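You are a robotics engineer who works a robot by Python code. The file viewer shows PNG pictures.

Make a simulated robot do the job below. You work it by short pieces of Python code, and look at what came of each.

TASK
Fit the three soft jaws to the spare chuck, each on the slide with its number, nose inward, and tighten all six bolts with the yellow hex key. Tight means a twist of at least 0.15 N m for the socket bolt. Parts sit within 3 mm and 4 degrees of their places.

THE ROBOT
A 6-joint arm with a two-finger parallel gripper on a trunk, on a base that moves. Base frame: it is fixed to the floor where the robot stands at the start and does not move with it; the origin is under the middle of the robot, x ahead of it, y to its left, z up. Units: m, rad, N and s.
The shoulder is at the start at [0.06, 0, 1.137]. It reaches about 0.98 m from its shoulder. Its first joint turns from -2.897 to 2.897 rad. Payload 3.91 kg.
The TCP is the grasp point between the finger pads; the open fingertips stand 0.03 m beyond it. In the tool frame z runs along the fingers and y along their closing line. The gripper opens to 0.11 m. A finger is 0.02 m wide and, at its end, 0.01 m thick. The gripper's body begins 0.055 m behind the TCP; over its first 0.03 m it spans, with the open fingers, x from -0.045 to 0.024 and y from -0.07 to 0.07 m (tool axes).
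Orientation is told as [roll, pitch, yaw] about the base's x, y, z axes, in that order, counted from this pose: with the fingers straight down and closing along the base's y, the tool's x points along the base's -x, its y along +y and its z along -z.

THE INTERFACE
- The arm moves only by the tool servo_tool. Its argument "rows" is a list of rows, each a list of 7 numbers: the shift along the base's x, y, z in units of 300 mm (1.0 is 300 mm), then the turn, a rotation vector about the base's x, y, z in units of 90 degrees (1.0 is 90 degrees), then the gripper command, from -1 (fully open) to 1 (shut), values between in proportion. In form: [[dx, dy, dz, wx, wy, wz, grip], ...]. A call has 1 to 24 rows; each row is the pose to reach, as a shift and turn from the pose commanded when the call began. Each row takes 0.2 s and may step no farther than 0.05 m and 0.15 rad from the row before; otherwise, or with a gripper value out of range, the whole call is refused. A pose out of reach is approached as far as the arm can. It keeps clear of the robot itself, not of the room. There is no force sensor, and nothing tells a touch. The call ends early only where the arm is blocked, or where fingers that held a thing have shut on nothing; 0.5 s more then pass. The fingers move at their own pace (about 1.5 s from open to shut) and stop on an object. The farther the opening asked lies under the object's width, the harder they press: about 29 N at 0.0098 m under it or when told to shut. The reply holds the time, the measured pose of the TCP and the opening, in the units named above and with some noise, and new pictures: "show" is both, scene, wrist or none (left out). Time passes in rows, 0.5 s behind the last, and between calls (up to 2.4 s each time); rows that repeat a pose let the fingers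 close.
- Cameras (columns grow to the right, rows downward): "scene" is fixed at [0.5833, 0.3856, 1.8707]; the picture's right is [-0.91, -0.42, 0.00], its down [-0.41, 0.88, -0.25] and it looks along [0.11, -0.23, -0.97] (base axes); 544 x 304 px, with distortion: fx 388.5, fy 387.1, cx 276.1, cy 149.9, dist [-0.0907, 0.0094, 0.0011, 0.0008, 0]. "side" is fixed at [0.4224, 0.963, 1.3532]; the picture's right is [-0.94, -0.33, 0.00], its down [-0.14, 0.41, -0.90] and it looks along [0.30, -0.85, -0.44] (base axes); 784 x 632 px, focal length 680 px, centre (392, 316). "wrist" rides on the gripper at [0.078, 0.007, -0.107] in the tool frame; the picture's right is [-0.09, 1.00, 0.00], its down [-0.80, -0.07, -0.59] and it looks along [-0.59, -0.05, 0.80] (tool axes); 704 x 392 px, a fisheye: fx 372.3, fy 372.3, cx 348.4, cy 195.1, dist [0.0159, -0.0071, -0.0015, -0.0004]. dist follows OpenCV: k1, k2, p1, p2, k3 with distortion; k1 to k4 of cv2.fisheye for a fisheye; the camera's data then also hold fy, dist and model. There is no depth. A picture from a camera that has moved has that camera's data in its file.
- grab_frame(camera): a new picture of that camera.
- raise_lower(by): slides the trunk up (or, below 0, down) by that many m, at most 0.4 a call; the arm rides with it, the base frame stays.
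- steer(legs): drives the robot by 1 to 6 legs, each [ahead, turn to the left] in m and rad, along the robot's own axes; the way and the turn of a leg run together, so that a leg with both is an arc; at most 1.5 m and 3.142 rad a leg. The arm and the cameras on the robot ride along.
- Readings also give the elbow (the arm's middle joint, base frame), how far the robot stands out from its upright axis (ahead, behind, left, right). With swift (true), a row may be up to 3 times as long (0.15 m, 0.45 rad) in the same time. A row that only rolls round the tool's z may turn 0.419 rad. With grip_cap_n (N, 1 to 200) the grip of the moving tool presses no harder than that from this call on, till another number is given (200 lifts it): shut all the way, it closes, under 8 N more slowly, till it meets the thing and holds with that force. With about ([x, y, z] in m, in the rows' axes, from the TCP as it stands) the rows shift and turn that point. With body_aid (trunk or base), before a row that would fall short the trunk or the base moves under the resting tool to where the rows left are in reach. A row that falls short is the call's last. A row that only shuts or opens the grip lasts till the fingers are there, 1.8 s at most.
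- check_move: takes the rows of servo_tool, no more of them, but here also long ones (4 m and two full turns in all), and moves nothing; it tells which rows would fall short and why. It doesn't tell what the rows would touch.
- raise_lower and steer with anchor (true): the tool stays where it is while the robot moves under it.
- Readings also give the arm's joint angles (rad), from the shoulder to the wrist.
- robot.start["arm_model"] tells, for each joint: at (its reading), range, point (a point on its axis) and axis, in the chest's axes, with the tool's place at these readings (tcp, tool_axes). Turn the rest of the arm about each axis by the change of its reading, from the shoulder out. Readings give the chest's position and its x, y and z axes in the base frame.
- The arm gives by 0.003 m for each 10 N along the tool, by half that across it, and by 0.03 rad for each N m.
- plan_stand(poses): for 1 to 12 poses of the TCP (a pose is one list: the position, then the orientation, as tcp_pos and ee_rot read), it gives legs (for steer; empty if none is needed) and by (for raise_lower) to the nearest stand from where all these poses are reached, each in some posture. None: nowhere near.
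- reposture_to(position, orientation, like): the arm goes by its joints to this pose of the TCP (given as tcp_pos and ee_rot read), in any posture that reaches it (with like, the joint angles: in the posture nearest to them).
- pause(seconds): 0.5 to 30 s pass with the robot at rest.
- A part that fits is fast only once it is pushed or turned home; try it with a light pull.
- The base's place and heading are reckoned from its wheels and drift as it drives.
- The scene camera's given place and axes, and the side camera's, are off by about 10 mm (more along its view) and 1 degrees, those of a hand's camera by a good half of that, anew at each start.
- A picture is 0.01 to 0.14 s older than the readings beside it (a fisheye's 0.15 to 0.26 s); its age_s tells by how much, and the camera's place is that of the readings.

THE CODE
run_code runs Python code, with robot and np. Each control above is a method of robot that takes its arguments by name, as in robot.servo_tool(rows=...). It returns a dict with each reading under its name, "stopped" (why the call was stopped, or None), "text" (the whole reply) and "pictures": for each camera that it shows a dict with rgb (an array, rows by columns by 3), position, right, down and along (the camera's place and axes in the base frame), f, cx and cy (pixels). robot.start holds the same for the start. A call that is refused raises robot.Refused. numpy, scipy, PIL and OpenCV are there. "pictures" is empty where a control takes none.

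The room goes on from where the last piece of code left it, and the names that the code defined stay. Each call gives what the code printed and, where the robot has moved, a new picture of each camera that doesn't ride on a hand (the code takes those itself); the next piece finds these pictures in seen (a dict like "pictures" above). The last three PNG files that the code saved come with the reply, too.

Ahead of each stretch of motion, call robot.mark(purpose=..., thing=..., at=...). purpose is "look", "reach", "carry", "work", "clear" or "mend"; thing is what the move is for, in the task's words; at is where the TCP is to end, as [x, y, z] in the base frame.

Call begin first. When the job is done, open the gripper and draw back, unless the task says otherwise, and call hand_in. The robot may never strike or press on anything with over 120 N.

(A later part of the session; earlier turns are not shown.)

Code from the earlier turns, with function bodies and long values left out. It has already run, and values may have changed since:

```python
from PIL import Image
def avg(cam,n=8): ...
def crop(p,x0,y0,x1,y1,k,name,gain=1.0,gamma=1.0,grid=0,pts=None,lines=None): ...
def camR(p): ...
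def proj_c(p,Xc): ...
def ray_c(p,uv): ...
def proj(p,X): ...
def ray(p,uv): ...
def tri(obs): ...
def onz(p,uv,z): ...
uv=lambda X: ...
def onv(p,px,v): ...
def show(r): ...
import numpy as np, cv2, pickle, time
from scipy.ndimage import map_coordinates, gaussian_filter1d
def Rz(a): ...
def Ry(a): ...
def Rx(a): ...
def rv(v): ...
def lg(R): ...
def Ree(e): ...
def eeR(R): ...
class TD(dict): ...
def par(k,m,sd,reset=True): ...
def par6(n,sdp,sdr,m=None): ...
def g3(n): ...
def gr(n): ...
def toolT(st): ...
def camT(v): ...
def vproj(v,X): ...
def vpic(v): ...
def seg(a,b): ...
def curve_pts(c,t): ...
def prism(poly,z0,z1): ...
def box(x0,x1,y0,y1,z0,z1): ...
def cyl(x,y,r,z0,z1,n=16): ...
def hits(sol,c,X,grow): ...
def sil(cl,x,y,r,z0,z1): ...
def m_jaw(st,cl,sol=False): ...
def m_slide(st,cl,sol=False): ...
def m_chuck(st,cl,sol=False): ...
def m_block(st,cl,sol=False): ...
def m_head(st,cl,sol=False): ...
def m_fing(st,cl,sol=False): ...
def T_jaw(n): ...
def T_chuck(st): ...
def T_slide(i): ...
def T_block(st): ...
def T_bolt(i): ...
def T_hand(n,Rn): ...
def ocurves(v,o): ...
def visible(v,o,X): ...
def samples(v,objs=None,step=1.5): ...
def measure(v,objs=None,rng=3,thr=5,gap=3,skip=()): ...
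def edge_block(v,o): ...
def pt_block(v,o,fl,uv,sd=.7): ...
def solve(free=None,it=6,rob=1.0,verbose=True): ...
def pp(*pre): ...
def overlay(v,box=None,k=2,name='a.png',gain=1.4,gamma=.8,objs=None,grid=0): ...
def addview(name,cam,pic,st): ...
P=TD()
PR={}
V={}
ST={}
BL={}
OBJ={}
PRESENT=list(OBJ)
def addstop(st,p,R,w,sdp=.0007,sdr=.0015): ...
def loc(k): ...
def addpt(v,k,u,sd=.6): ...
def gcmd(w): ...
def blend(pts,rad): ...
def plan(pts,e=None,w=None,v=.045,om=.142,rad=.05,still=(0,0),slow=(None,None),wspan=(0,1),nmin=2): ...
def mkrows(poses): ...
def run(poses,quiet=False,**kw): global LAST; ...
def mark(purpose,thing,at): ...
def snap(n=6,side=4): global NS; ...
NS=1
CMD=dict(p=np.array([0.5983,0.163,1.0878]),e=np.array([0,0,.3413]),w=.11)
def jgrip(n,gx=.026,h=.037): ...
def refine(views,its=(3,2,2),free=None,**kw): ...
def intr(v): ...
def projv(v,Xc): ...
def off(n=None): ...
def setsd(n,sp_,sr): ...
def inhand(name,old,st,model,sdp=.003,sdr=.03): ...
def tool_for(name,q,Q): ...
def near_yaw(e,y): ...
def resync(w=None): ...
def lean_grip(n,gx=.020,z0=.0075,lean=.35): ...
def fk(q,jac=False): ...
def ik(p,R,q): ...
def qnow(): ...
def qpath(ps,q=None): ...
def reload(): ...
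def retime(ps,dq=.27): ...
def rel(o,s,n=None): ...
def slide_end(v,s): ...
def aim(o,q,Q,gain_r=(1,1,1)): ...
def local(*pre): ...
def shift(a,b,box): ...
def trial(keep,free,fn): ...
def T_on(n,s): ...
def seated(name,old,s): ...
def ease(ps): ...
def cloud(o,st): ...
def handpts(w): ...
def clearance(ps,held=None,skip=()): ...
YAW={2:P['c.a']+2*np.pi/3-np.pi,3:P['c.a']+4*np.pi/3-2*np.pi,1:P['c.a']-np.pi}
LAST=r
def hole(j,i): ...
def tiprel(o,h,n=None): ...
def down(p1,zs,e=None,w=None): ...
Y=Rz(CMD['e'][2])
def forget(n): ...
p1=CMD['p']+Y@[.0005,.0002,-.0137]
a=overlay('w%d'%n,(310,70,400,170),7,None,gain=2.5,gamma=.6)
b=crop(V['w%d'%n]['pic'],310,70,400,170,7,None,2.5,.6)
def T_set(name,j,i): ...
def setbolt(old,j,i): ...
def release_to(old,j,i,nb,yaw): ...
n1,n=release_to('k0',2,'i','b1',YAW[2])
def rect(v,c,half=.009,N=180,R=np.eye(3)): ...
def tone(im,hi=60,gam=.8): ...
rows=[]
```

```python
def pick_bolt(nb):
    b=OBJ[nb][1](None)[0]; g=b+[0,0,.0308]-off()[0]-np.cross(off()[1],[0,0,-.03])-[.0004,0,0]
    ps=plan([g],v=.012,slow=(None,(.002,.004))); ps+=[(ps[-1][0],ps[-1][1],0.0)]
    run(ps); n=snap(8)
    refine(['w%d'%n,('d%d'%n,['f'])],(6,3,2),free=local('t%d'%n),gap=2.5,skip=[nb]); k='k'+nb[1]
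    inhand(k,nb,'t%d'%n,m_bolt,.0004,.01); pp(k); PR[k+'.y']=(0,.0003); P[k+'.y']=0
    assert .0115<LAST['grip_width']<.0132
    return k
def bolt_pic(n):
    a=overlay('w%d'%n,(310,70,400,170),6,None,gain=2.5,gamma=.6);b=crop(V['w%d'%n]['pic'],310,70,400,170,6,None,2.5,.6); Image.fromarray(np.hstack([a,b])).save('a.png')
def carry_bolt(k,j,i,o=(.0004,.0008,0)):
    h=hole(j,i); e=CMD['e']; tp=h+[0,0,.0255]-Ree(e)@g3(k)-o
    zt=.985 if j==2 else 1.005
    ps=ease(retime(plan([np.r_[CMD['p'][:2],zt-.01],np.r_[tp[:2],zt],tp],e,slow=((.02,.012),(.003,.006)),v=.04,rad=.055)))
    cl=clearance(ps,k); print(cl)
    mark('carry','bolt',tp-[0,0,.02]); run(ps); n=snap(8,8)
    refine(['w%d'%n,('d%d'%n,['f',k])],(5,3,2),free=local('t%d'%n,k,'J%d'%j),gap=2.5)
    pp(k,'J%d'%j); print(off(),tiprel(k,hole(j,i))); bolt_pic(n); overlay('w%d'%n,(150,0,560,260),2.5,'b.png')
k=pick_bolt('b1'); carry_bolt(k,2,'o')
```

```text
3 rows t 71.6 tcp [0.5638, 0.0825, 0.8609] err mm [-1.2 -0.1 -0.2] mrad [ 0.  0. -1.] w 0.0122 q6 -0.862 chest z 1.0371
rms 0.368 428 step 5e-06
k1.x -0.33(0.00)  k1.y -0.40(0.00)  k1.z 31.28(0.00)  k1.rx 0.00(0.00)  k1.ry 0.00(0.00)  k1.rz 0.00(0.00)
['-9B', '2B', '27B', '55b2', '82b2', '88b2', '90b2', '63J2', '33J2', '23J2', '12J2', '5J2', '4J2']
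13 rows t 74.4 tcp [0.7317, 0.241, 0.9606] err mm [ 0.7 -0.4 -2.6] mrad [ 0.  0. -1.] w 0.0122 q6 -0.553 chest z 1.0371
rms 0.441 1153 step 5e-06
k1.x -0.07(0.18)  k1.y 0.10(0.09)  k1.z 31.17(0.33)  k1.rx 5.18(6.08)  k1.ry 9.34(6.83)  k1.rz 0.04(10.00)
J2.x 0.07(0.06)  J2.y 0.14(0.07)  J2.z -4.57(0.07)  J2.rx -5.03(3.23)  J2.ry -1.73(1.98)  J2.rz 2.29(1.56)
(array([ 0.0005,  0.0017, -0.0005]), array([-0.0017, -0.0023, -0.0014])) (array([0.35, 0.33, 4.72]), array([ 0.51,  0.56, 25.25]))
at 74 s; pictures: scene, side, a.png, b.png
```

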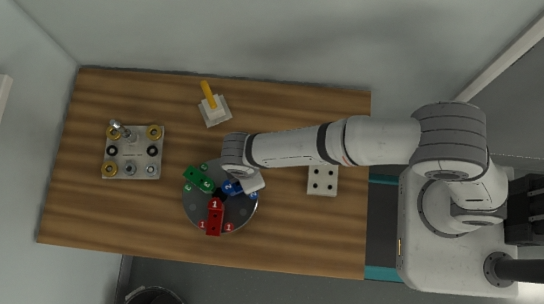

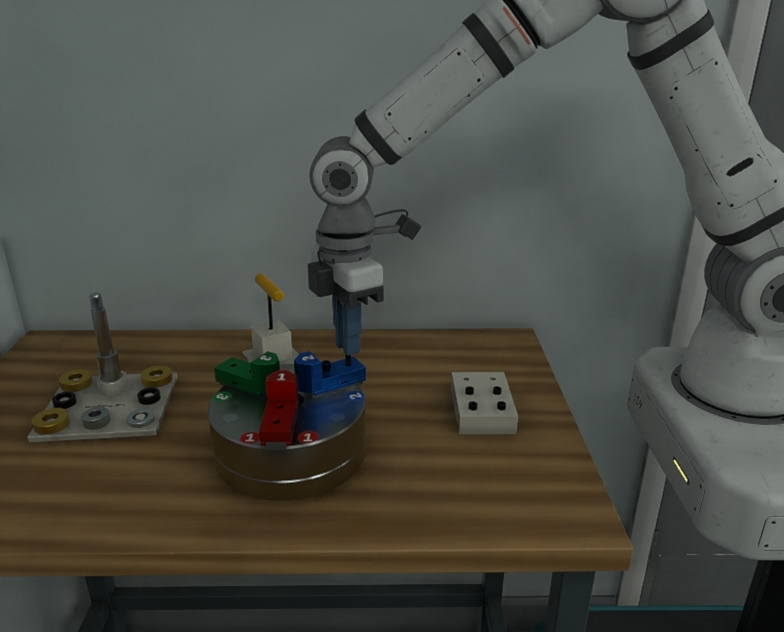

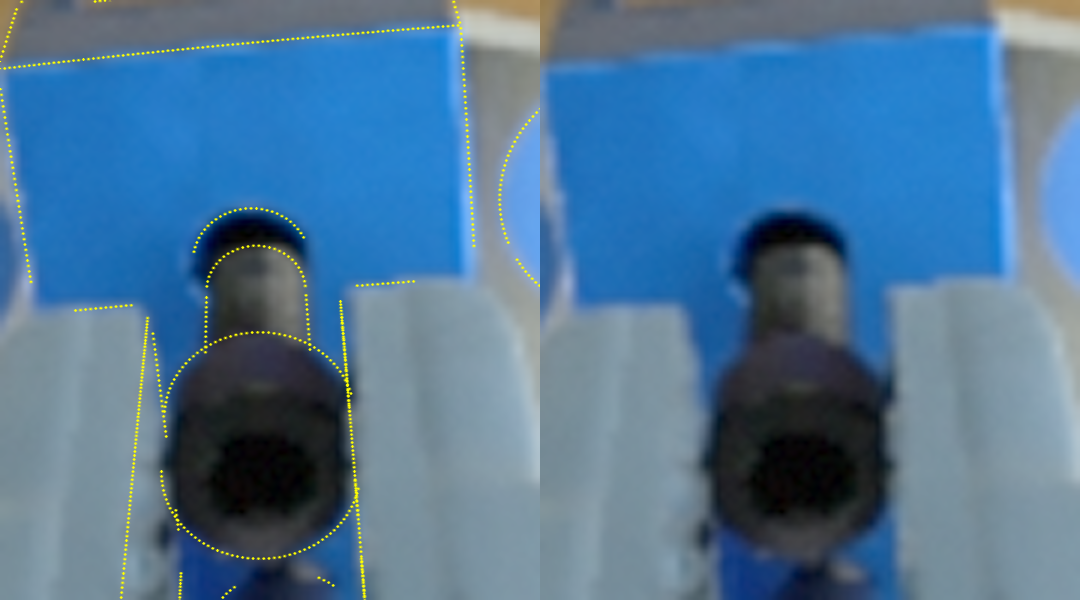

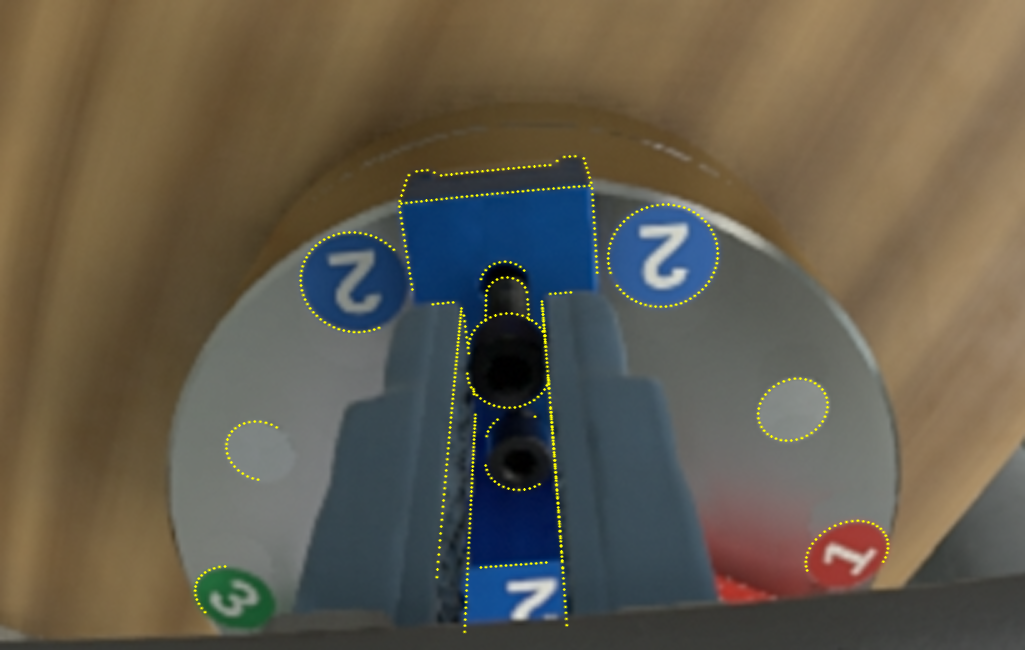

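```python
def insert_bolt(k,j,i,d):
    Y=Rz(CMD['e'][2]); t,hb=tiprel(k,hole(j,i))
    p1=CMD['p']+Y@[d[0]*1e-3,d[1]*1e-3,-(t[2]+3.5)*1e-3]
    run(down(p1,(.0055,.0025,.0003,0))); n=snap(6)
    refine(['w%d'%n],(4,2),free=local('t%d'%n),gap=2.5,skip=[k]); t,hb=tiprel(k,hole(j,i)); print(t,hb,off()); forget(n)
    if t[2]>-2.0: bolt_pic(n); print('NOT IN'); return False
    c=-np.clip((t+hb)[:2]/2,-.6,.6)*.6e-3
    p1=CMD['p']+Y@[c[0],c[1],-(hb[2]-4.6)*1e-3]
    run(down(p1,(.007,.002,.0002,0))); n=snap(6)
    refine(['w%d'%n],(4,2),free=local('t%d'%n),gap=2.5,skip=[k]); t,hb=tiprel(k,hole(j,i)); print(t,hb,off()); forget(n); bolt_pic(n)
    return hb[2]<6.5
print(insert_bolt(k,2,'o',(0,-.35)))
```

```text
4 rows t 75.5 tcp [0.7322, 0.242, 0.9537] err mm [ 0.9  0.8 -1.2] mrad [-1. -2. -1.] w 0.0122 q6 -0.553 chest z 1.0371
rms 0.346 501 step 3e-06
[-1.51 -0.66 -4.75] [-1.36 -0.47 15.78] (array([-0.0002, -0.0002, -0.0017]), array([-0.0001, -0.0005, -0.0011]))
4 rows t 76.4 tcp [0.7323, 0.2411, 0.9437] err mm [ 1.  -0.6 -0.1] mrad [ 0.  0. -1.] w 0.0122 q6 -0.555 chest z 1.0372
rms 0.388 442 step 4e-06
[ -0.33  -0.22 -14.14] [-0.16 -0.02  6.39] (array([0.0003, 0.0005, 0.0001]), array([-0.0012, -0.0011, -0.0025]))
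True
at 76 s; pictures: scene, side, a.png
```

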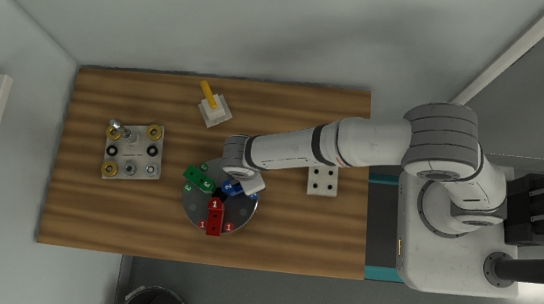

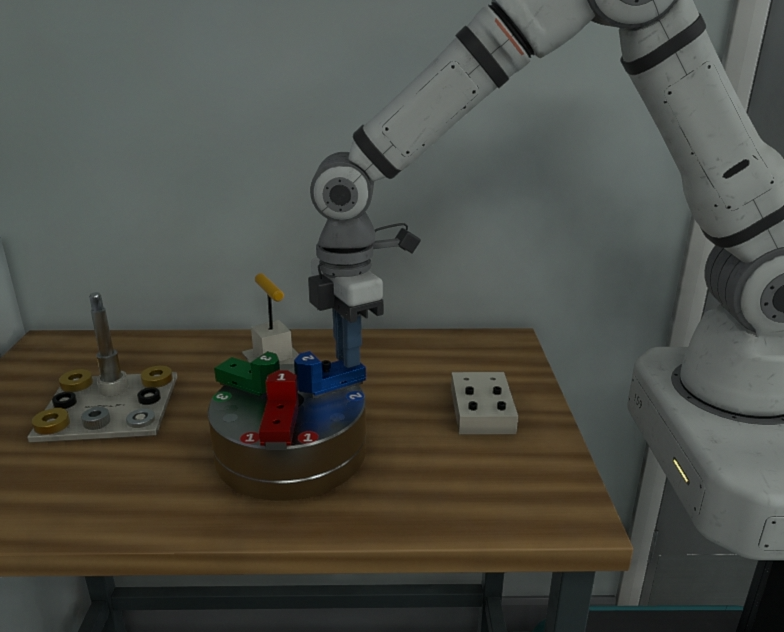

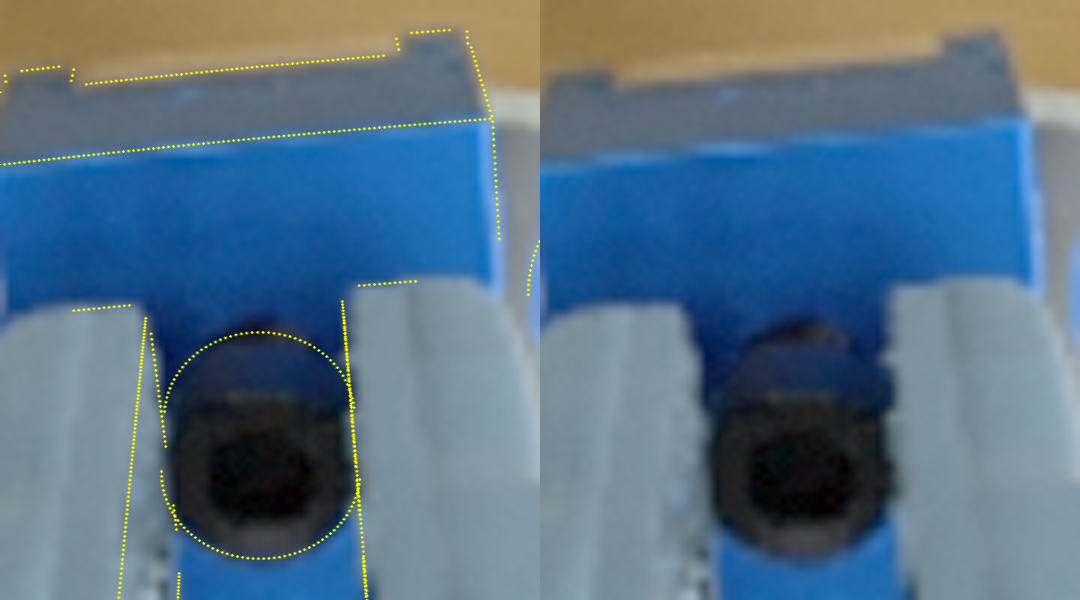

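```python
n1,n=release_to('k1',2,'o','b2',YAW[3])
overlay('d%d'%n,(295,345,375,395),8,'c.png')
assert np.linalg.norm(off()[0])<.003
k=pick_bolt('b2'); carry_bolt(k,3,'i',o=(.0006,.0008,0))
```

```text
13 ['7J2', '19J2', '31m2i', '49m2i', '51J2', '57J2', '83J2', '101b2', '76b2', '45b2', '18b2', '8b4', '8b4']
4 rows t 78.1 tcp [0.7051, 0.2222, 0.9879] err mm [ 0.8  0.8 -1.7] mrad [ 1. -6. -2.] w 0.0262 q6 -0.412 chest z 1.0371
9 rows t 80.2 tcp [0.5907, 0.1371, 0.8735] err mm [ 1.4  2.1 -1. ] mrad [-3.  5.  2.] w 0.0262 q6 0.335 chest z 1.0371
rms 0.373 799 step 2e-06
m2o.x 0.02(0.35)  m2o.y -0.02(0.46)  m2o.z 5.36(0.38)
(array([0.0008, 0.0022, 0.0004]), array([-0.003 ,  0.0041, -0.0008]))
3 rows t 81.7 tcp [0.5881, 0.1326, 0.8603] err mm [-0.1 -0.4  0.3] mrad [-1.  1.  1.] w 0.0122 q6 0.323 chest z 1.0372
rms 0.37 674 step 4e-06
k2.x -0.39(0.00)  k2.y 0.78(0.00)  k2.z 31.60(0.00)  k2.rx 0.00(0.00)  k2.ry 0.00(0.00)  k2.rz 0.00(0.00)
['-9B', '3B', '28b3', '64b3', '97b3', '83J2', '58m2o', '33m2o', '29m2o', '17J2', '18J2', '12J3', '8J3', '3J3', '3J3']
15 rows t 84.9 tcp [0.8403, 0.2972, 0.9627] err mm [-0.8 -1.3 -0.7] mrad [-3.  2.  1.] w 0.0121 q6 0.518 chest z 1.0371
rms 0.438 916 step 4e-06
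k2.x -0.34(0.19)  k2.y -0.13(0.08)  k2.z 31.76(0.32)  k2.rx 12.66(6.20)  k2.ry -0.20(9.68)  k2.rz 0.03(10.00)
J3.x 0.50(0.08)  J3.y 0.39(0.06)  J3.z -4.45(0.08)  J3.rx 5.45(2.13)  J3.ry 1.64(1.41)  J3.rz -3.00(1.18)
(array([-0.0015, -0.0002,  0.0017]), array([-0.0037,  0.0014,  0.0018])) (array([-1.89, -2.03,  6.47]), array([-1.93, -1.67, 27.01]))
at 85 s; pictures: scene, side, c.png, a.png, b.png
```

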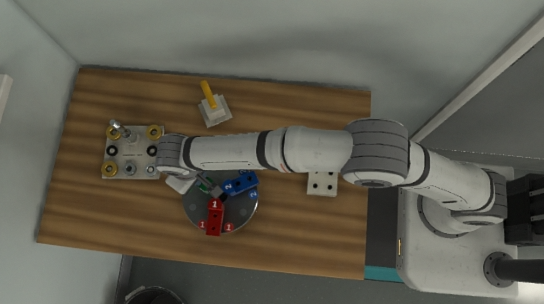

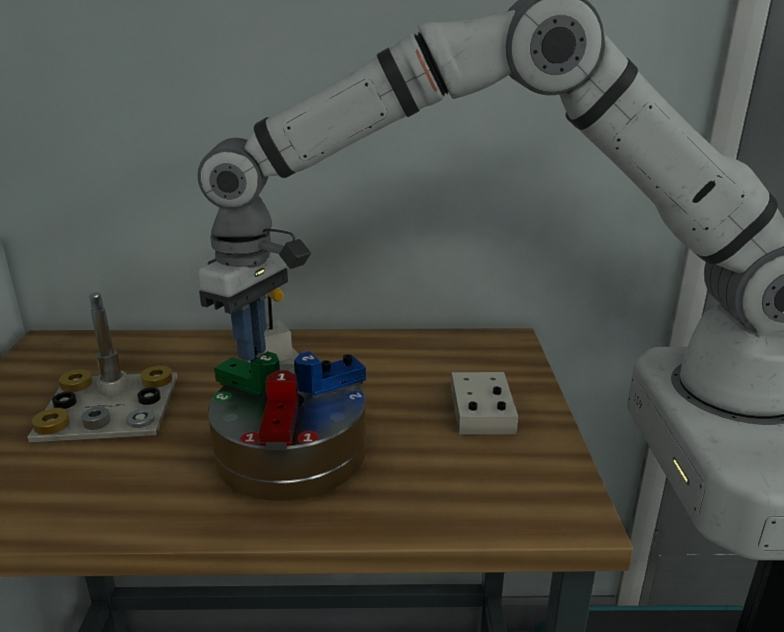

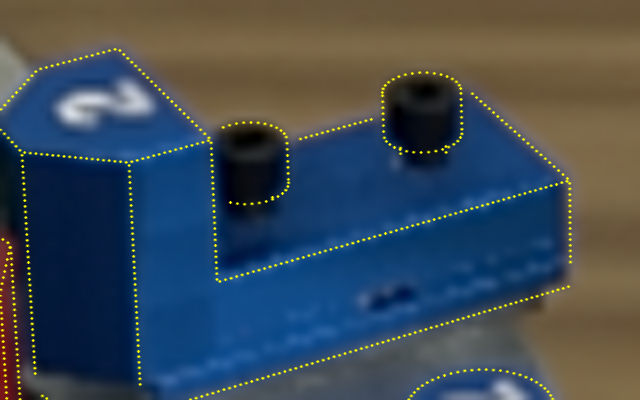

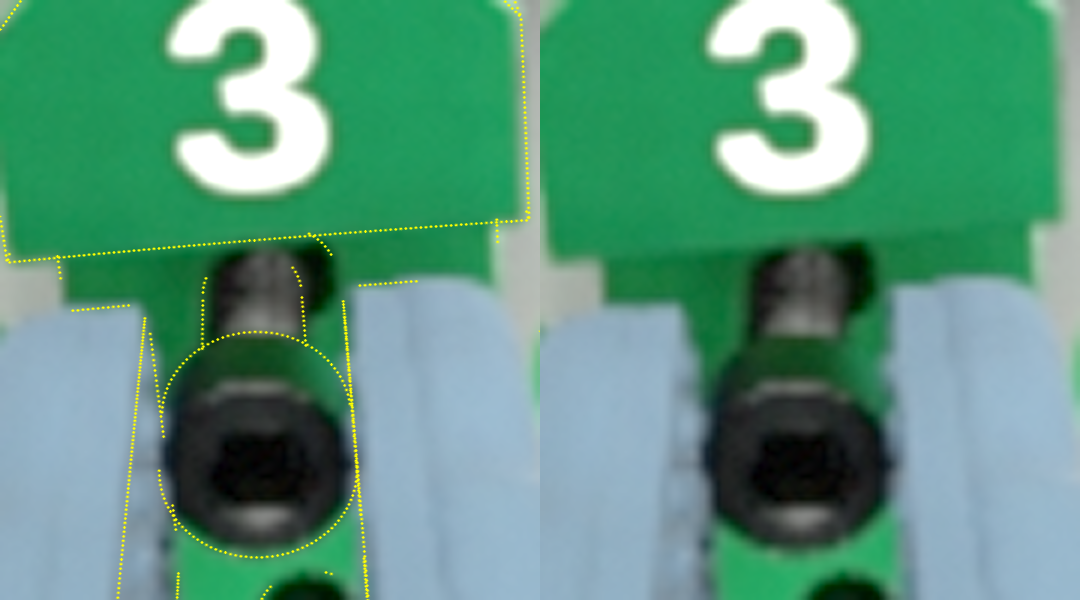

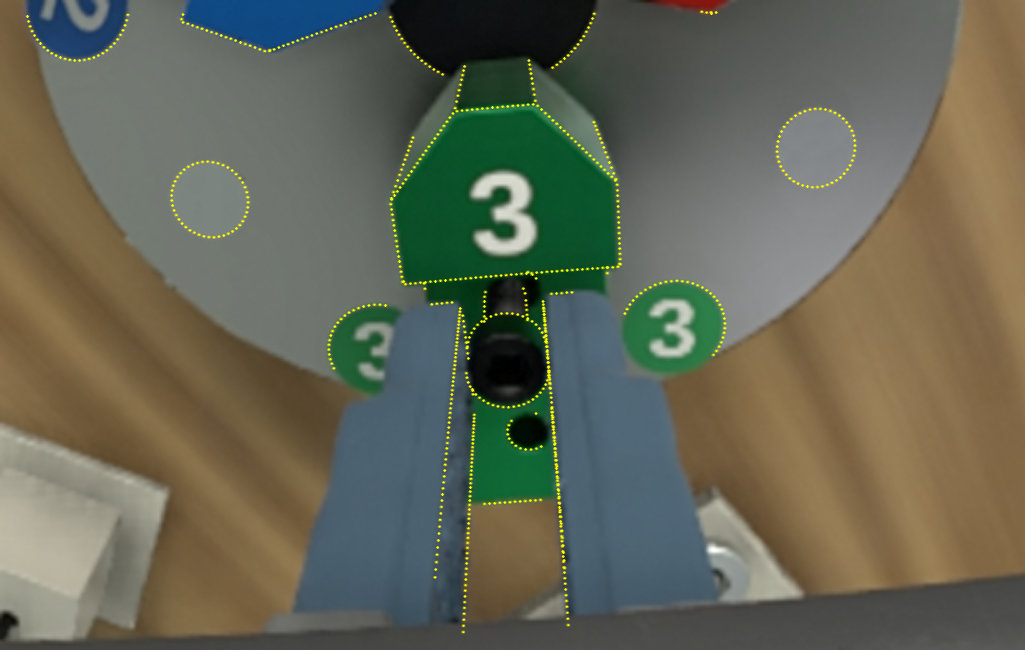

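```python
def locate(n,k=(),prev=None):
    st='t%d'%n
    if prev:
        o=off(prev); d=ST[st]['cmd']['p']+o[0]-ST[st]['p']
        for a,x in zip('xyz',d): P[st+'.'+a]=x
    refine(['w%d'%n],(6,4,2,2),free=local(st),gap=2.5,skip=list(k))
def insert_bolt(k,j,i,d):
    Y=Rz(CMD['e'][2]); t,hb=tiprel(k,hole(j,i))
    p1=CMD['p']+Y@[d[0]*1e-3,d[1]*1e-3,-(t[2]+3.5)*1e-3]
    run(down(p1,(.007,.0045,.002,.0002,0))); n=snap(6); locate(n,[k],n-1)
    t,hb=tiprel(k,hole(j,i)); print(t,hb,off()); forget(n)
    if t[2]>-2.0: bolt_pic(n); print('NOT IN'); return False
    c=-np.clip((t+hb)[:2]/2,-.6,.6)*.6e-3
    p1=CMD['p']+Y@[c[0],c[1],-(hb[2]-4.8)*1e-3]
    run(down(p1,(.007,.002,.0002,0))); n=snap(6); locate(n,[k],n-1)
    t,hb=tiprel(k,hole(j,i)); print(t,hb,off()); forget(n); bolt_pic(n)
    return hb[2]<6.5
print(insert_bolt(k,3,'i',(1.9,1.75)))
```

```text
5 rows t 86.0 tcp [0.8441, 0.3013, 0.952] err mm [ 0.8  1.4 -1.4] mrad [-3.  2.  1.] w 0.0121 q6 0.522 chest z 1.0371
rms 0.445 677 step 3e-06
[ 0.28  0.3  -6.03] [ 0.19  0.64 14.5 ] (array([-0.0012,  0.0003, -0.0008]), array([-0.0032, -0.0015,  0.0025]))
4 rows t 87.0 tcp [0.8434, 0.2994, 0.9433] err mm [ 0.3 -0.2 -0.4] mrad [-3.  2.  1.] w 0.0121 q6 0.522 chest z 1.0371
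rms 0.47 682 step 2e-06
[  0.55  -0.32 -15.87] [0.47 0.08 4.66] (array([-0.0008, -0.    , -0.0009]), array([-0.0056, -0.0002,  0.0016]))
True
at 87 s; pictures: scene, side, a.png
```

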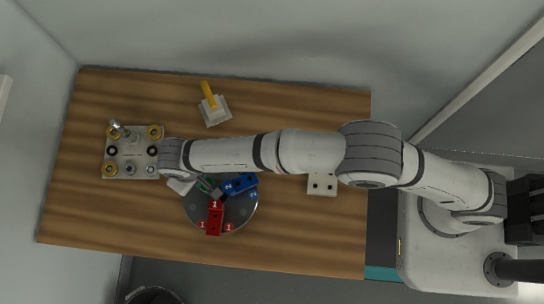

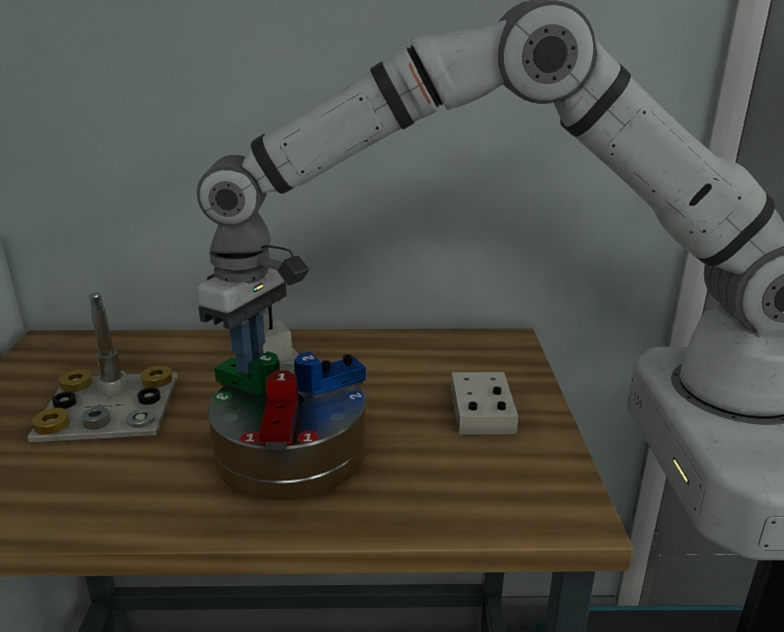

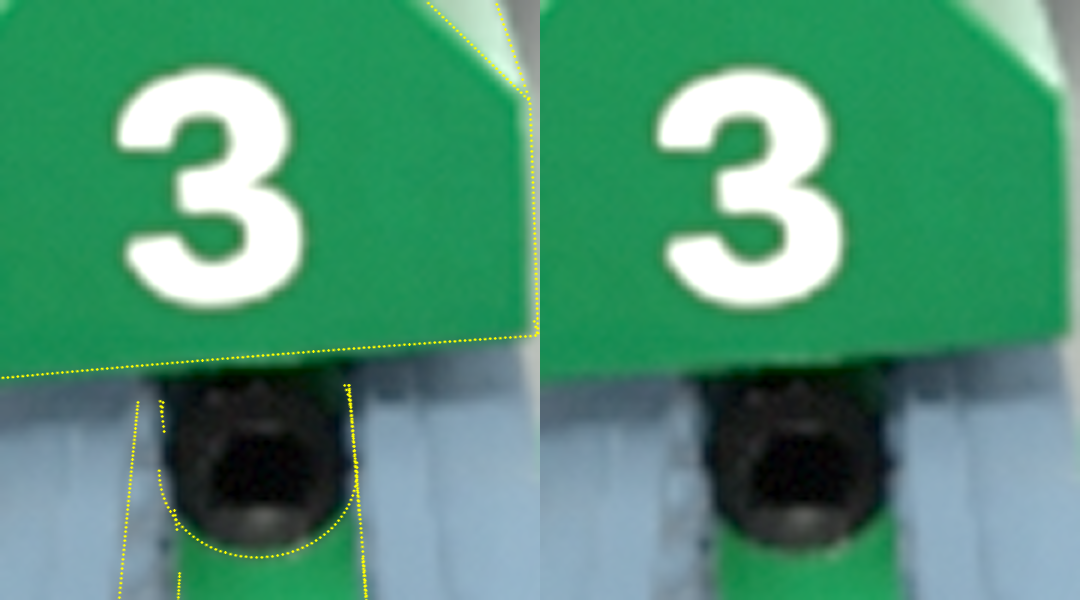

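```python
def release_to(old,j,i,nb,yaw):
    b=OBJ[nb][1](None)[0]; CMD['w']=.026
    ps=[(CMD['p'],CMD['e'],.026)]+ease(retime(plan([np.r_[CMD['p'][:2],1.008],np.r_[b[:2],.975],b+[-.0005,-.0015,.045]],[0,0,yaw],still=(.04,.02),v=.045,slow=((.008,.012),(.003,.008)),rad=.06)))
    print(len(ps),clearance(ps,skip=[old]))
    mark('clear','bolt',ps[3][0]); run(ps[:4]); name=setbolt(old,j,i); n1=snap(8)
    mark('reach','bolt',b+[0,0,.031]); run(ps[4:]); n=snap(8,8)
    refine(['w%d'%n,('d%d'%n,['f',name])],(5,3,2),free=local('t%d'%n,name),gap=2.5); pp(name); print(off())
    return n1,n
n1,n=release_to('k2',3,'i','b3',YAW[3])
overlay('d%d'%n,(205,340,375,410),6,'c.png')
assert np.linalg.norm(off()[0])<.003
k=pick_bolt('b3'); carry_bolt(k,3,'o',o=(-.001,0,0))
```

```text
15 ['5J3', '5J3', '21J3', '40J1', '37J1', '33J2', '42m2o', '51J2', '76J2', '111b3', '90b3', '48b3', '18b3', '8b3', '8b3']
4 rows t 88.7 tcp [0.8119, 0.2797, 1.0008] err mm [ 0.  -0.8 -2.1] mrad [-1.  0.  1.] w 0.0262 q6 0.508 chest z 1.0371
11 rows t 91.2 tcp [0.5511, 0.1206, 0.8731] err mm [-0.3  0.4 -1.4] mrad [-3.  2.  1.] w 0.0262 q6 0.305 chest z 1.0371
rms 0.365 745 step 3e-06
m3i.x 0.02(0.42)  m3i.y 0.02(0.43)  m3i.z 5.30(0.72)
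(array([0.0005, 0.0016, 0.0003]), array([-0.0003,  0.0021,  0.0004]))
3 rows t 92.7 tcp [0.5507, 0.1205, 0.8602] err mm [-0.4  0.4  0.2] mrad [-2.  3.  1.] w 0.0123 q6 0.304 chest z 1.0371
rms 0.314 625 step 5e-06
k3.x -0.88(0.00)  k3.y -0.99(0.00)  k3.z 31.53(0.00)  k3.rx 0.00(0.00)  k3.ry 0.00(0.00)  k3.rz 0.00(0.00)
['-9B', '2B', '29B', '60b4', '94b4', '106b4', '85J2', '62J2', '41J2', '29m2o', '23J2', '25J2', '19J3', '23m3i', '13J3', '5J3', '4J3']
17 rows t 96.3 tcp [0.875, 0.2952, 0.9626] err mm [ 1.7  1.4 -0.9] mrad [-3.  2.  1.] w 0.0122 q6 0.499 chest z 1.0371
rms 0.447 1054 step 4e-06
k3.x -0.76(0.16)  k3.y 0.00(0.07)  k3.z 31.54(0.30)  k3.rx 2.70(5.67)  k3.ry 8.83(5.08)  k3.rz -0.00(10.00)
J3.x 0.45(0.07)  J3.y 0.35(0.06)  J3.z -4.53(0.08)  J3.rx 5.53(1.87)  J3.ry 0.59(1.20)  J3.rz -2.40(1.03)
(array([0.0001, 0.0014, 0.0005]), array([-0.0043, -0.0012,  0.0031])) (array([0.54, 1.28, 5.53]), array([ 0.65,  1.41, 26.07]))
at 96 s; pictures: scene, side, c.png, a.png, b.png
```

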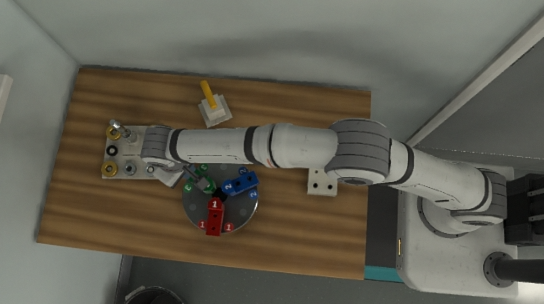

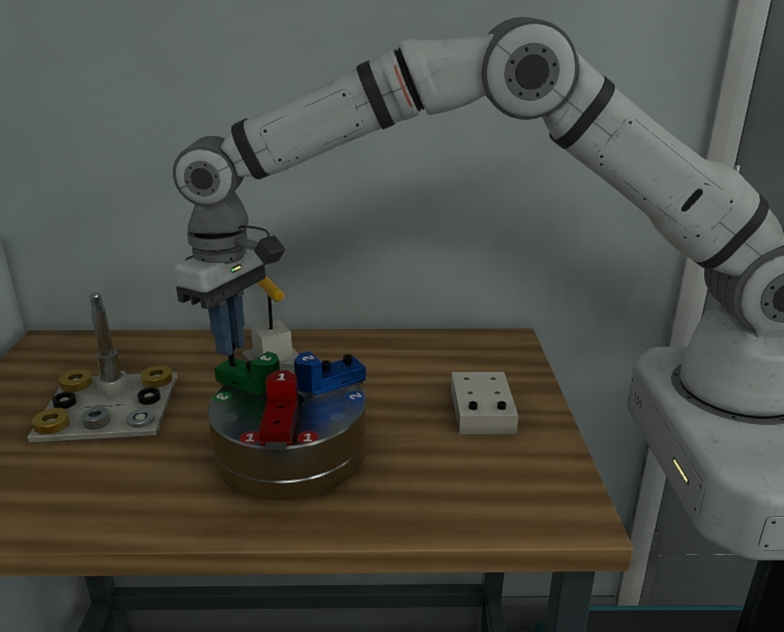

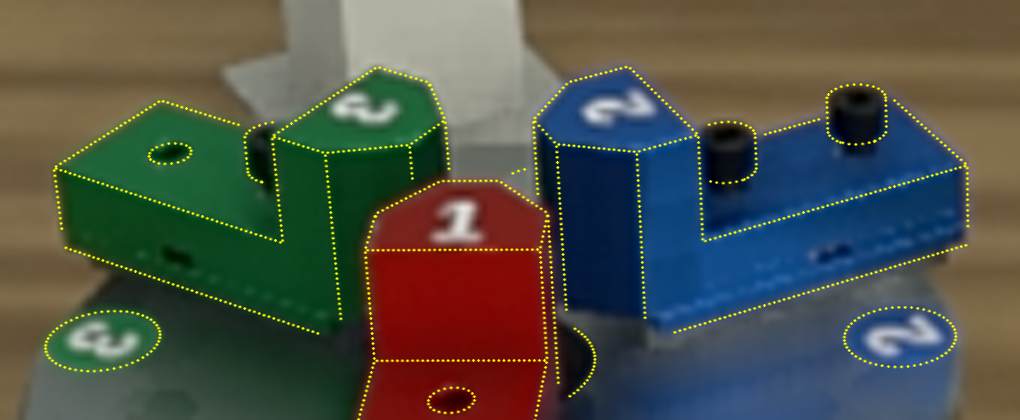

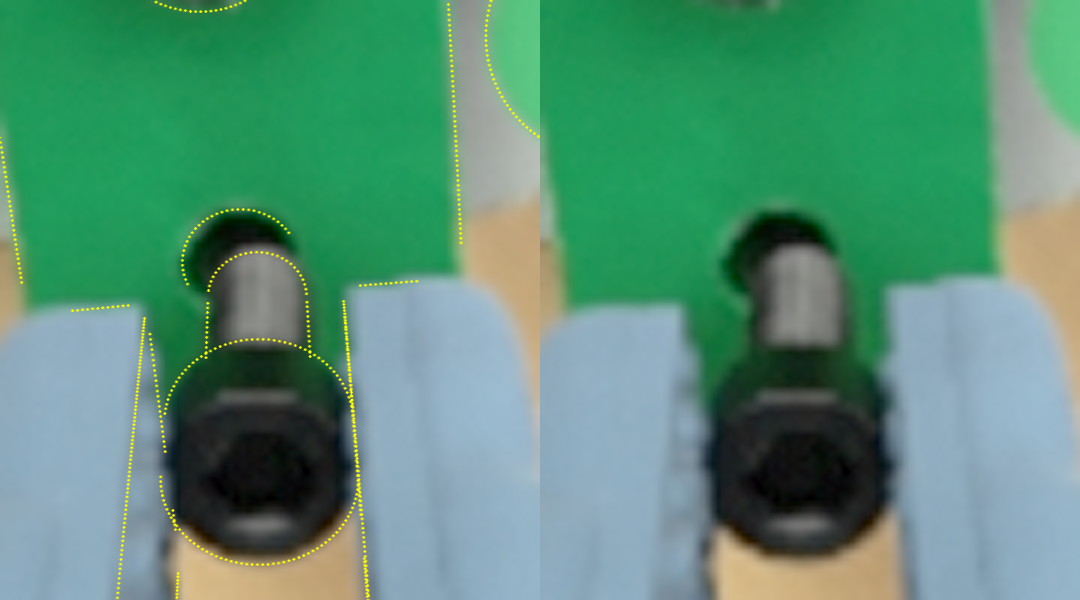

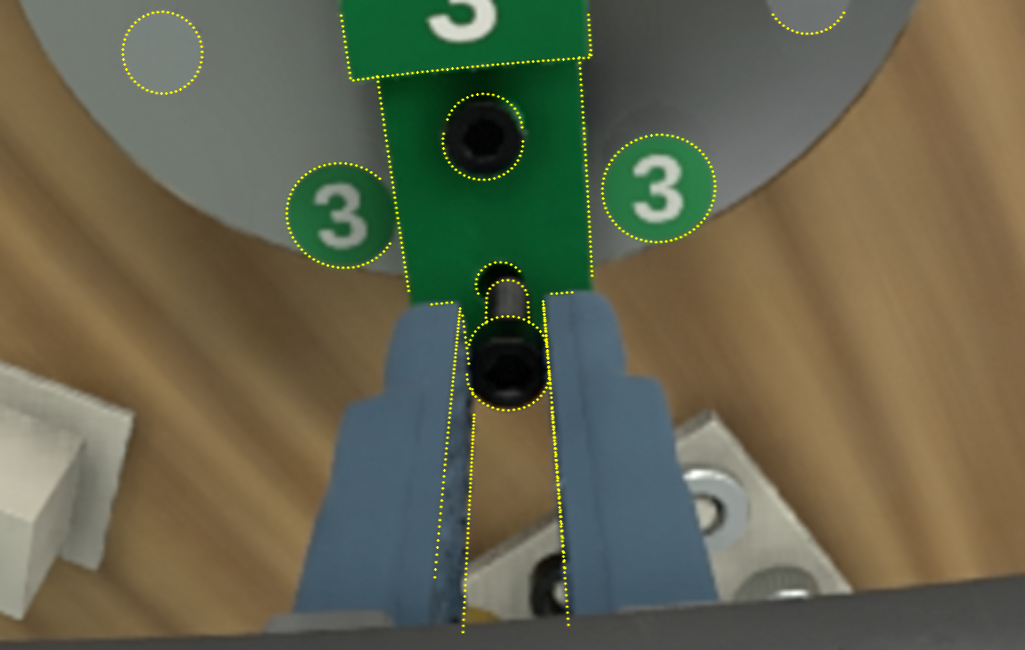

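```python
assert insert_bolt(k,3,'o',(-.2,-1.3))
n1,n=release_to('k3',3,'o','b4',YAW[1])
overlay('d%d'%n,(205,340,375,410),6,'c.png')
assert np.linalg.norm(off()[0])<.003
k=pick_bolt('b4'); carry_bolt(k,1,'i',o=(-.0003,.0008,0))
```

```text
5 rows t 97.4 tcp [0.8731, 0.293, 0.9529] err mm [ 0.2  0.4 -1.5] mrad [-2.  3.  1.] w 0.0122 q6 0.496 chest z 1.0371
rms 0.429 554 step 3e-06
[-0.58 -0.71 -3.58] [-0.48 -0.58 16.95] (array([-0.001 ,  0.0009,  0.0004]), array([-0.0044, -0.002 ,  0.0044]))
4 rows t 98.3 tcp [0.8756, 0.2951, 0.9424] err mm [2.3 2.2 0.1] mrad [-3.  2.  1.] w 0.0122 q6 0.497 chest z 1.0372
rms 0.397 568 step 4e-06
[  0.24   0.09 -15.51] [0.32 0.21 5.03] (array([-0.0005,  0.0012,  0.0006]), array([-0.0041, -0.0033,  0.0047]))
15 ['5J3', '17J3', '30m3i', '39J3', '37J1', '33J3', '30J2', '38m2o', '47J2', '70J2', '86b4', '46b4', '17b4', '8b4', '8b4']
4 rows t 99.8 tcp [0.8468, 0.2794, 1.0005] err mm [ 2.3 -1.8 -1.7] mrad [-1. -2. -1.] w 0.0261 q6 0.597 chest z 1.0368
11 rows t 102.4 tcp [0.5753, 0.1718, 0.8734] err mm [-0.1  0.7 -1.1] mrad [2. 7. 5.] w 0.0261 q6 1.473 chest z 1.0365
rms 0.42 590 step 3e-06
m3o.x 0.00(0.45)  m3o.y -0.01(0.46)  m3o.z 4.71(0.38)
(array([ 0.0011,  0.002 , -0.0006]), array([ 0.0011,  0.0118, -0.0001]))
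3 rows t 103.9 tcp [0.5761, 0.1701, 0.8607] err mm [ 1.3 -0.4 -0.3] mrad [ 2.  6. -5.] w 0.0122 q6 1.48 chest z 1.0365
rms 0.513 453 step 4e-06
k4.x -1.12(0.00)  k4.y -1.13(0.00)  k4.z 31.99(0.00)  k4.rx 0.00(0.00)  k4.ry 0.00(0.00)  k4.rz 0.00(0.00)
['-9B', '1B', '26B', '56b5', '90b5', '73J2', '52J2', '40J2', '38J2', '33J2', '18J1', '9J1', '7J1', '4J1', '4J1']
15 rows t 107.0 tcp [0.7682, 0.3619, 0.9633] err mm [-0.8  0.2 -0.9] mrad [ 2.  6. -5.] w 0.0122 q6 1.71 chest z 1.0365
rms 0.447 1447 step 4.4e-05
k4.x -0.98(0.18)  k4.y -0.16(0.09)  k4.z 32.07(0.32)  k4.rx 5.65(5.63)  k4.ry 11.61(5.30)  k4.rz -0.03(10.00)
J1.x 0.51(0.10)  J1.y 0.27(0.07)  J1.z -4.56(0.09)  J1.rx 3.90(3.21)  J1.ry 1.08(2.32)  J1.rz -0.23(1.62)
(array([-0.0009, -0.0014,  0.0036]), array([ 0.0049,  0.007 , -0.0032])) (array([ 0.62, -1.7 ,  8.84]), array([ 0.96, -1.54, 29.37]))
at 107 s; pictures: scene, side, c.png, a.png, b.png
```

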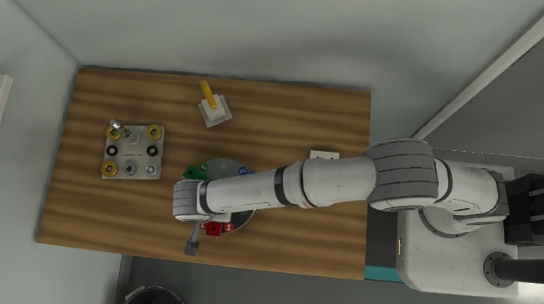

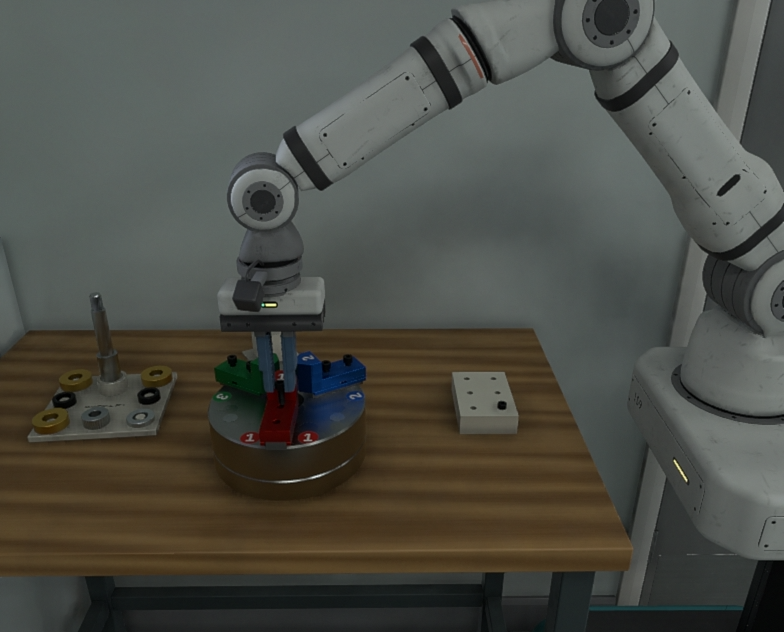

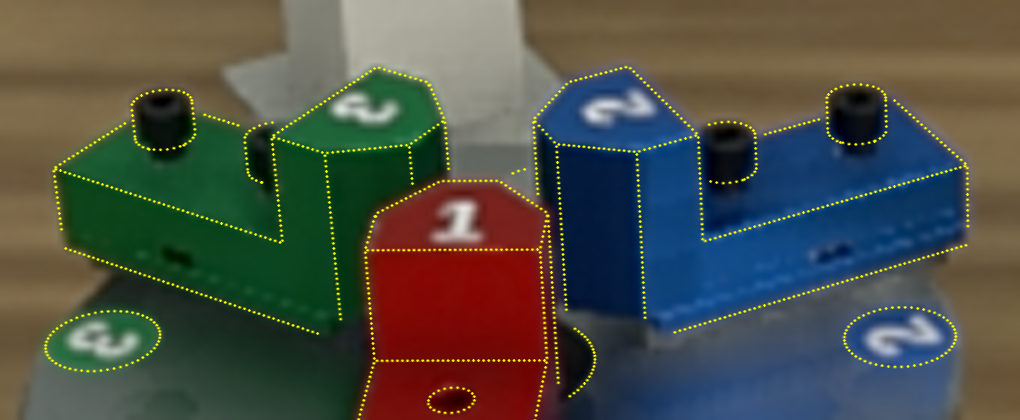

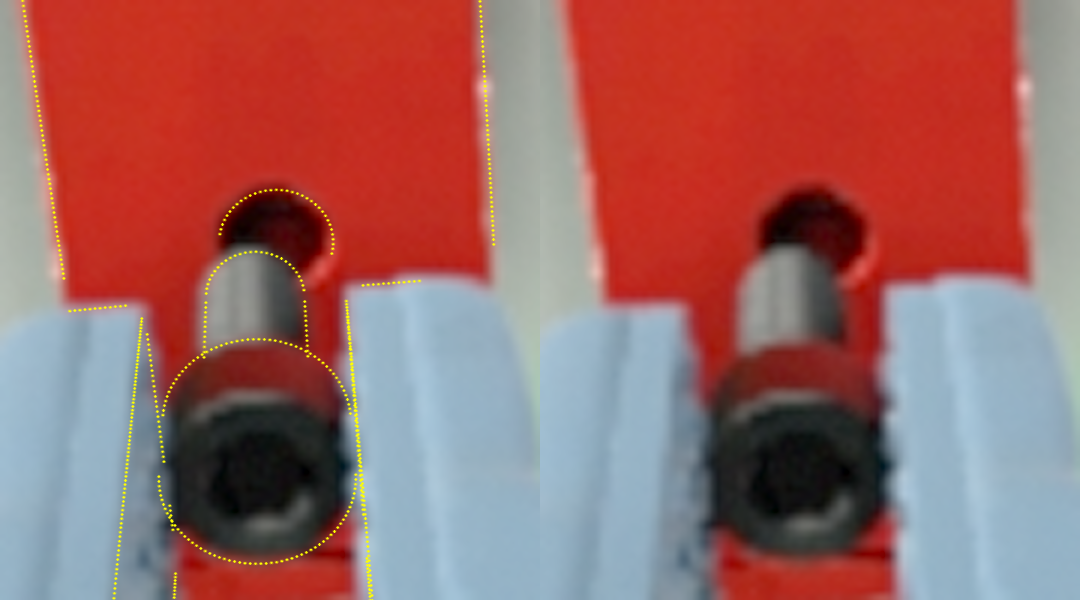

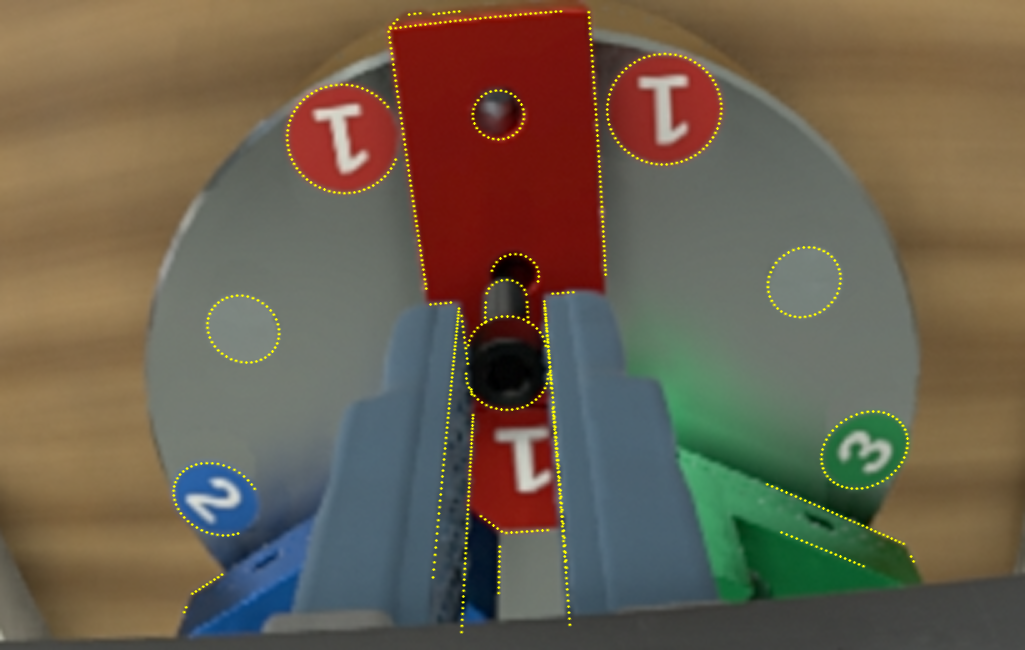

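```python
n=NS
print(V['w%d'%n]['pic']['age_s'],V['d%d'%n]['pic']['age_s'])
print('wrist',trial(lambda q:q[1]=='w%d'%n,local('t%d'%n),lambda:(tiprel(k,hole(1,'i')),off())))
forget(n); 
for a in 'xyz': P['t%d.%s'%(n,a)]=0
refine([('d%d'%n,['f',k])],(3,2,2),free=local('t%d'%n),gap=2.5); print('side',tiprel(k,hole(1,'i')),off())
overlay('d%d'%n,(245,330,315,420),10,'a.png',gain=2);
```

```text
0.221 0.05
wrist ((array([ 0.64, -1.66,  8.85]), array([ 1.  , -1.5 , 29.38])), (array([-0.0008, -0.0014,  0.0036]), array([ 0.0053,  0.0076, -0.0033])))
rms 0.489 45 step 2e-06
side (array([-0.47, -2.26,  4.43]), array([-0.23, -2.09, 24.96])) (array([-0.0018, -0.0003, -0.0009]), array([-0.0001,  0.006 , -0.0024]))
at 107 s; pictures: a.png
```

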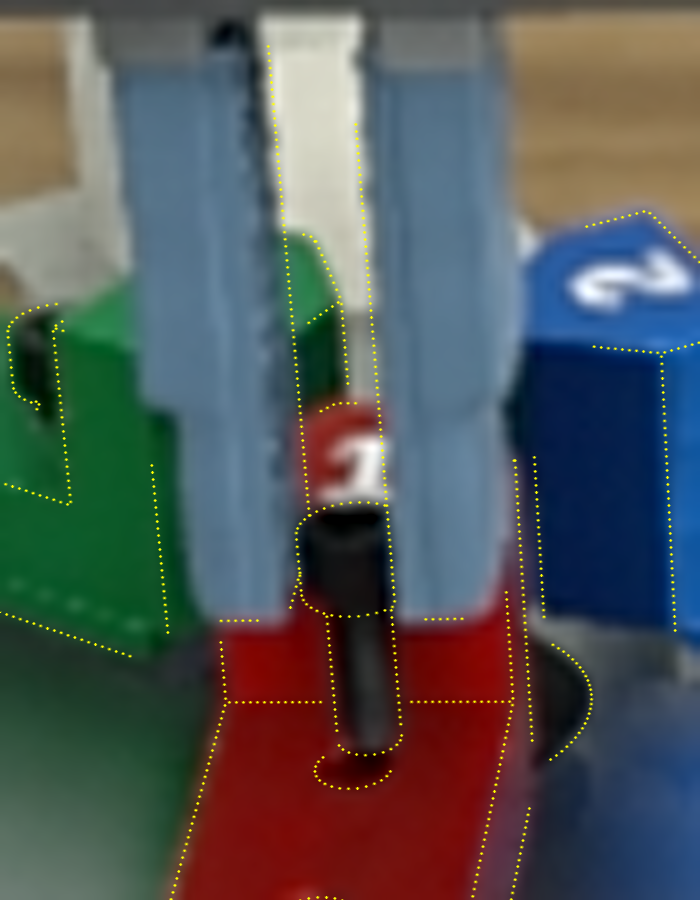

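```python
forget(n)
def ease(ps):
    a,b=ps[-2],ps[-1]; return ps[:-1]+[(b[0]+f*(a[0]-b[0]),b[1]+f*(a[1]-b[1]),b[2]) for f in(.12,.02)]+[b]
assert insert_bolt(k,1,'i',(-.5,1.9))
n1,n=release_to('k4',1,'i','b5',YAW[1])
overlay('d%d'%n,(205,340,375,450),6,'c.png')
assert np.linalg.norm(off()[0])<.0035
k=pick_bolt('b5'); carry_bolt(k,1,'o',o=(-.001,-.0005,0))
```

```text
5 rows t 108.1 tcp [0.7715, 0.3636, 0.9551] err mm [ 0.9  0.8 -1.2] mrad [ 1.  9. -4.] w 0.0122 q6 1.709 chest z 1.0365
rms 0.445 956 step 1.2e-05
[ 0.17  1.3  -2.  ] [ 0.56  1.42 18.53] (array([ 0.0002, -0.0012,  0.0007]), array([ 0.0078,  0.0066, -0.0031]))
4 rows t 109.1 tcp [0.7689, 0.363, 0.9431] err mm [-1.3  0.1  0.6] mrad [ 1.  9. -4.] w 0.0121 q6 1.71 chest z 1.0366
rms 0.452 935 step 1.6e-05
[ -0.86  -0.6  -15.96] [-0.51 -0.5   4.57] (array([-0.0017, -0.0008,  0.0004]), array([ 0.0058,  0.0048, -0.0029]))
15 ['5J1', '5J1', '22J1', '40J2', '37J2', '39J2', '53J2', '60J2', '91J2', '92b5', '50b5', '19b5', '8b5', '8b5', '8b5']
4 rows t 111.0 tcp [0.7412, 0.339, 1.0026] err mm [0.1 1.6 0. ] mrad [ 5.  1. -3.] w 0.0259 q6 1.696 chest z 1.0365
11 rows t 113.2 tcp [0.538, 0.1576, 0.8744] err mm [ 0.  -0.1 -0.1] mrad [ 1.  4. -3.] w 0.0259 q6 1.468 chest z 1.0365
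rms 0.436 585 step 3e-06
m1i.x -0.04(0.49)  m1i.y 0.21(0.32)  m1i.z 4.92(0.41)
(array([0.0013, 0.0026, 0.0014]), array([ 0.0047, -0.0034, -0.007 ]))
3 rows t 114.7 tcp [0.5359, 0.1557, 0.8608] err mm [-0.8 -0.8  1.9] mrad [-1.  3. -3.] w 0.0122 q6 1.466 chest z 1.0365
rms 0.487 432 step 3e-06
k5.x -0.79(0.00)  k5.y 0.35(0.00)  k5.z 32.01(0.00)  k5.rx 0.00(0.00)  k5.ry 0.00(0.00)  k5.rz 0.00(0.00)
['-11B', '0B', '27B', '66B', '100B', '99J2', '72J2', '62J2', '62J2', '47J2', '40J1', '23J1', '23m1i', '12J1', '5J1', '5J1', '4J1']
17 rows t 118.2 tcp [0.7602, 0.3926, 0.9633] err mm [ 1.   0.7 -0.5] mrad [ 1.  3. -3.] w 0.0122 q6 1.761 chest z 1.0365
rms 0.462 1146 step 0.000266
k5.x -0.49(0.16)  k5.y 0.14(0.11)  k5.z 32.11(0.29)  k5.rx -1.52(6.22)  k5.ry 10.69(5.40)  k5.rz 0.02(10.00)
J1.x 0.16(0.10)  J1.y 0.33(0.08)  J1.z -4.28(0.08)  J1.rx 3.80(3.27)  J1.ry -3.46(2.31)  J1.rz -0.65(1.95)
(array([ 0.0005, -0.0014, -0.0015]), array([ 0.0033, -0.0009, -0.0032])) (array([1.17, 1.29, 3.2 ]), array([ 1.4 ,  1.28, 23.73]))
at 118 s; pictures: scene, side, c.png, a.png, b.png
```

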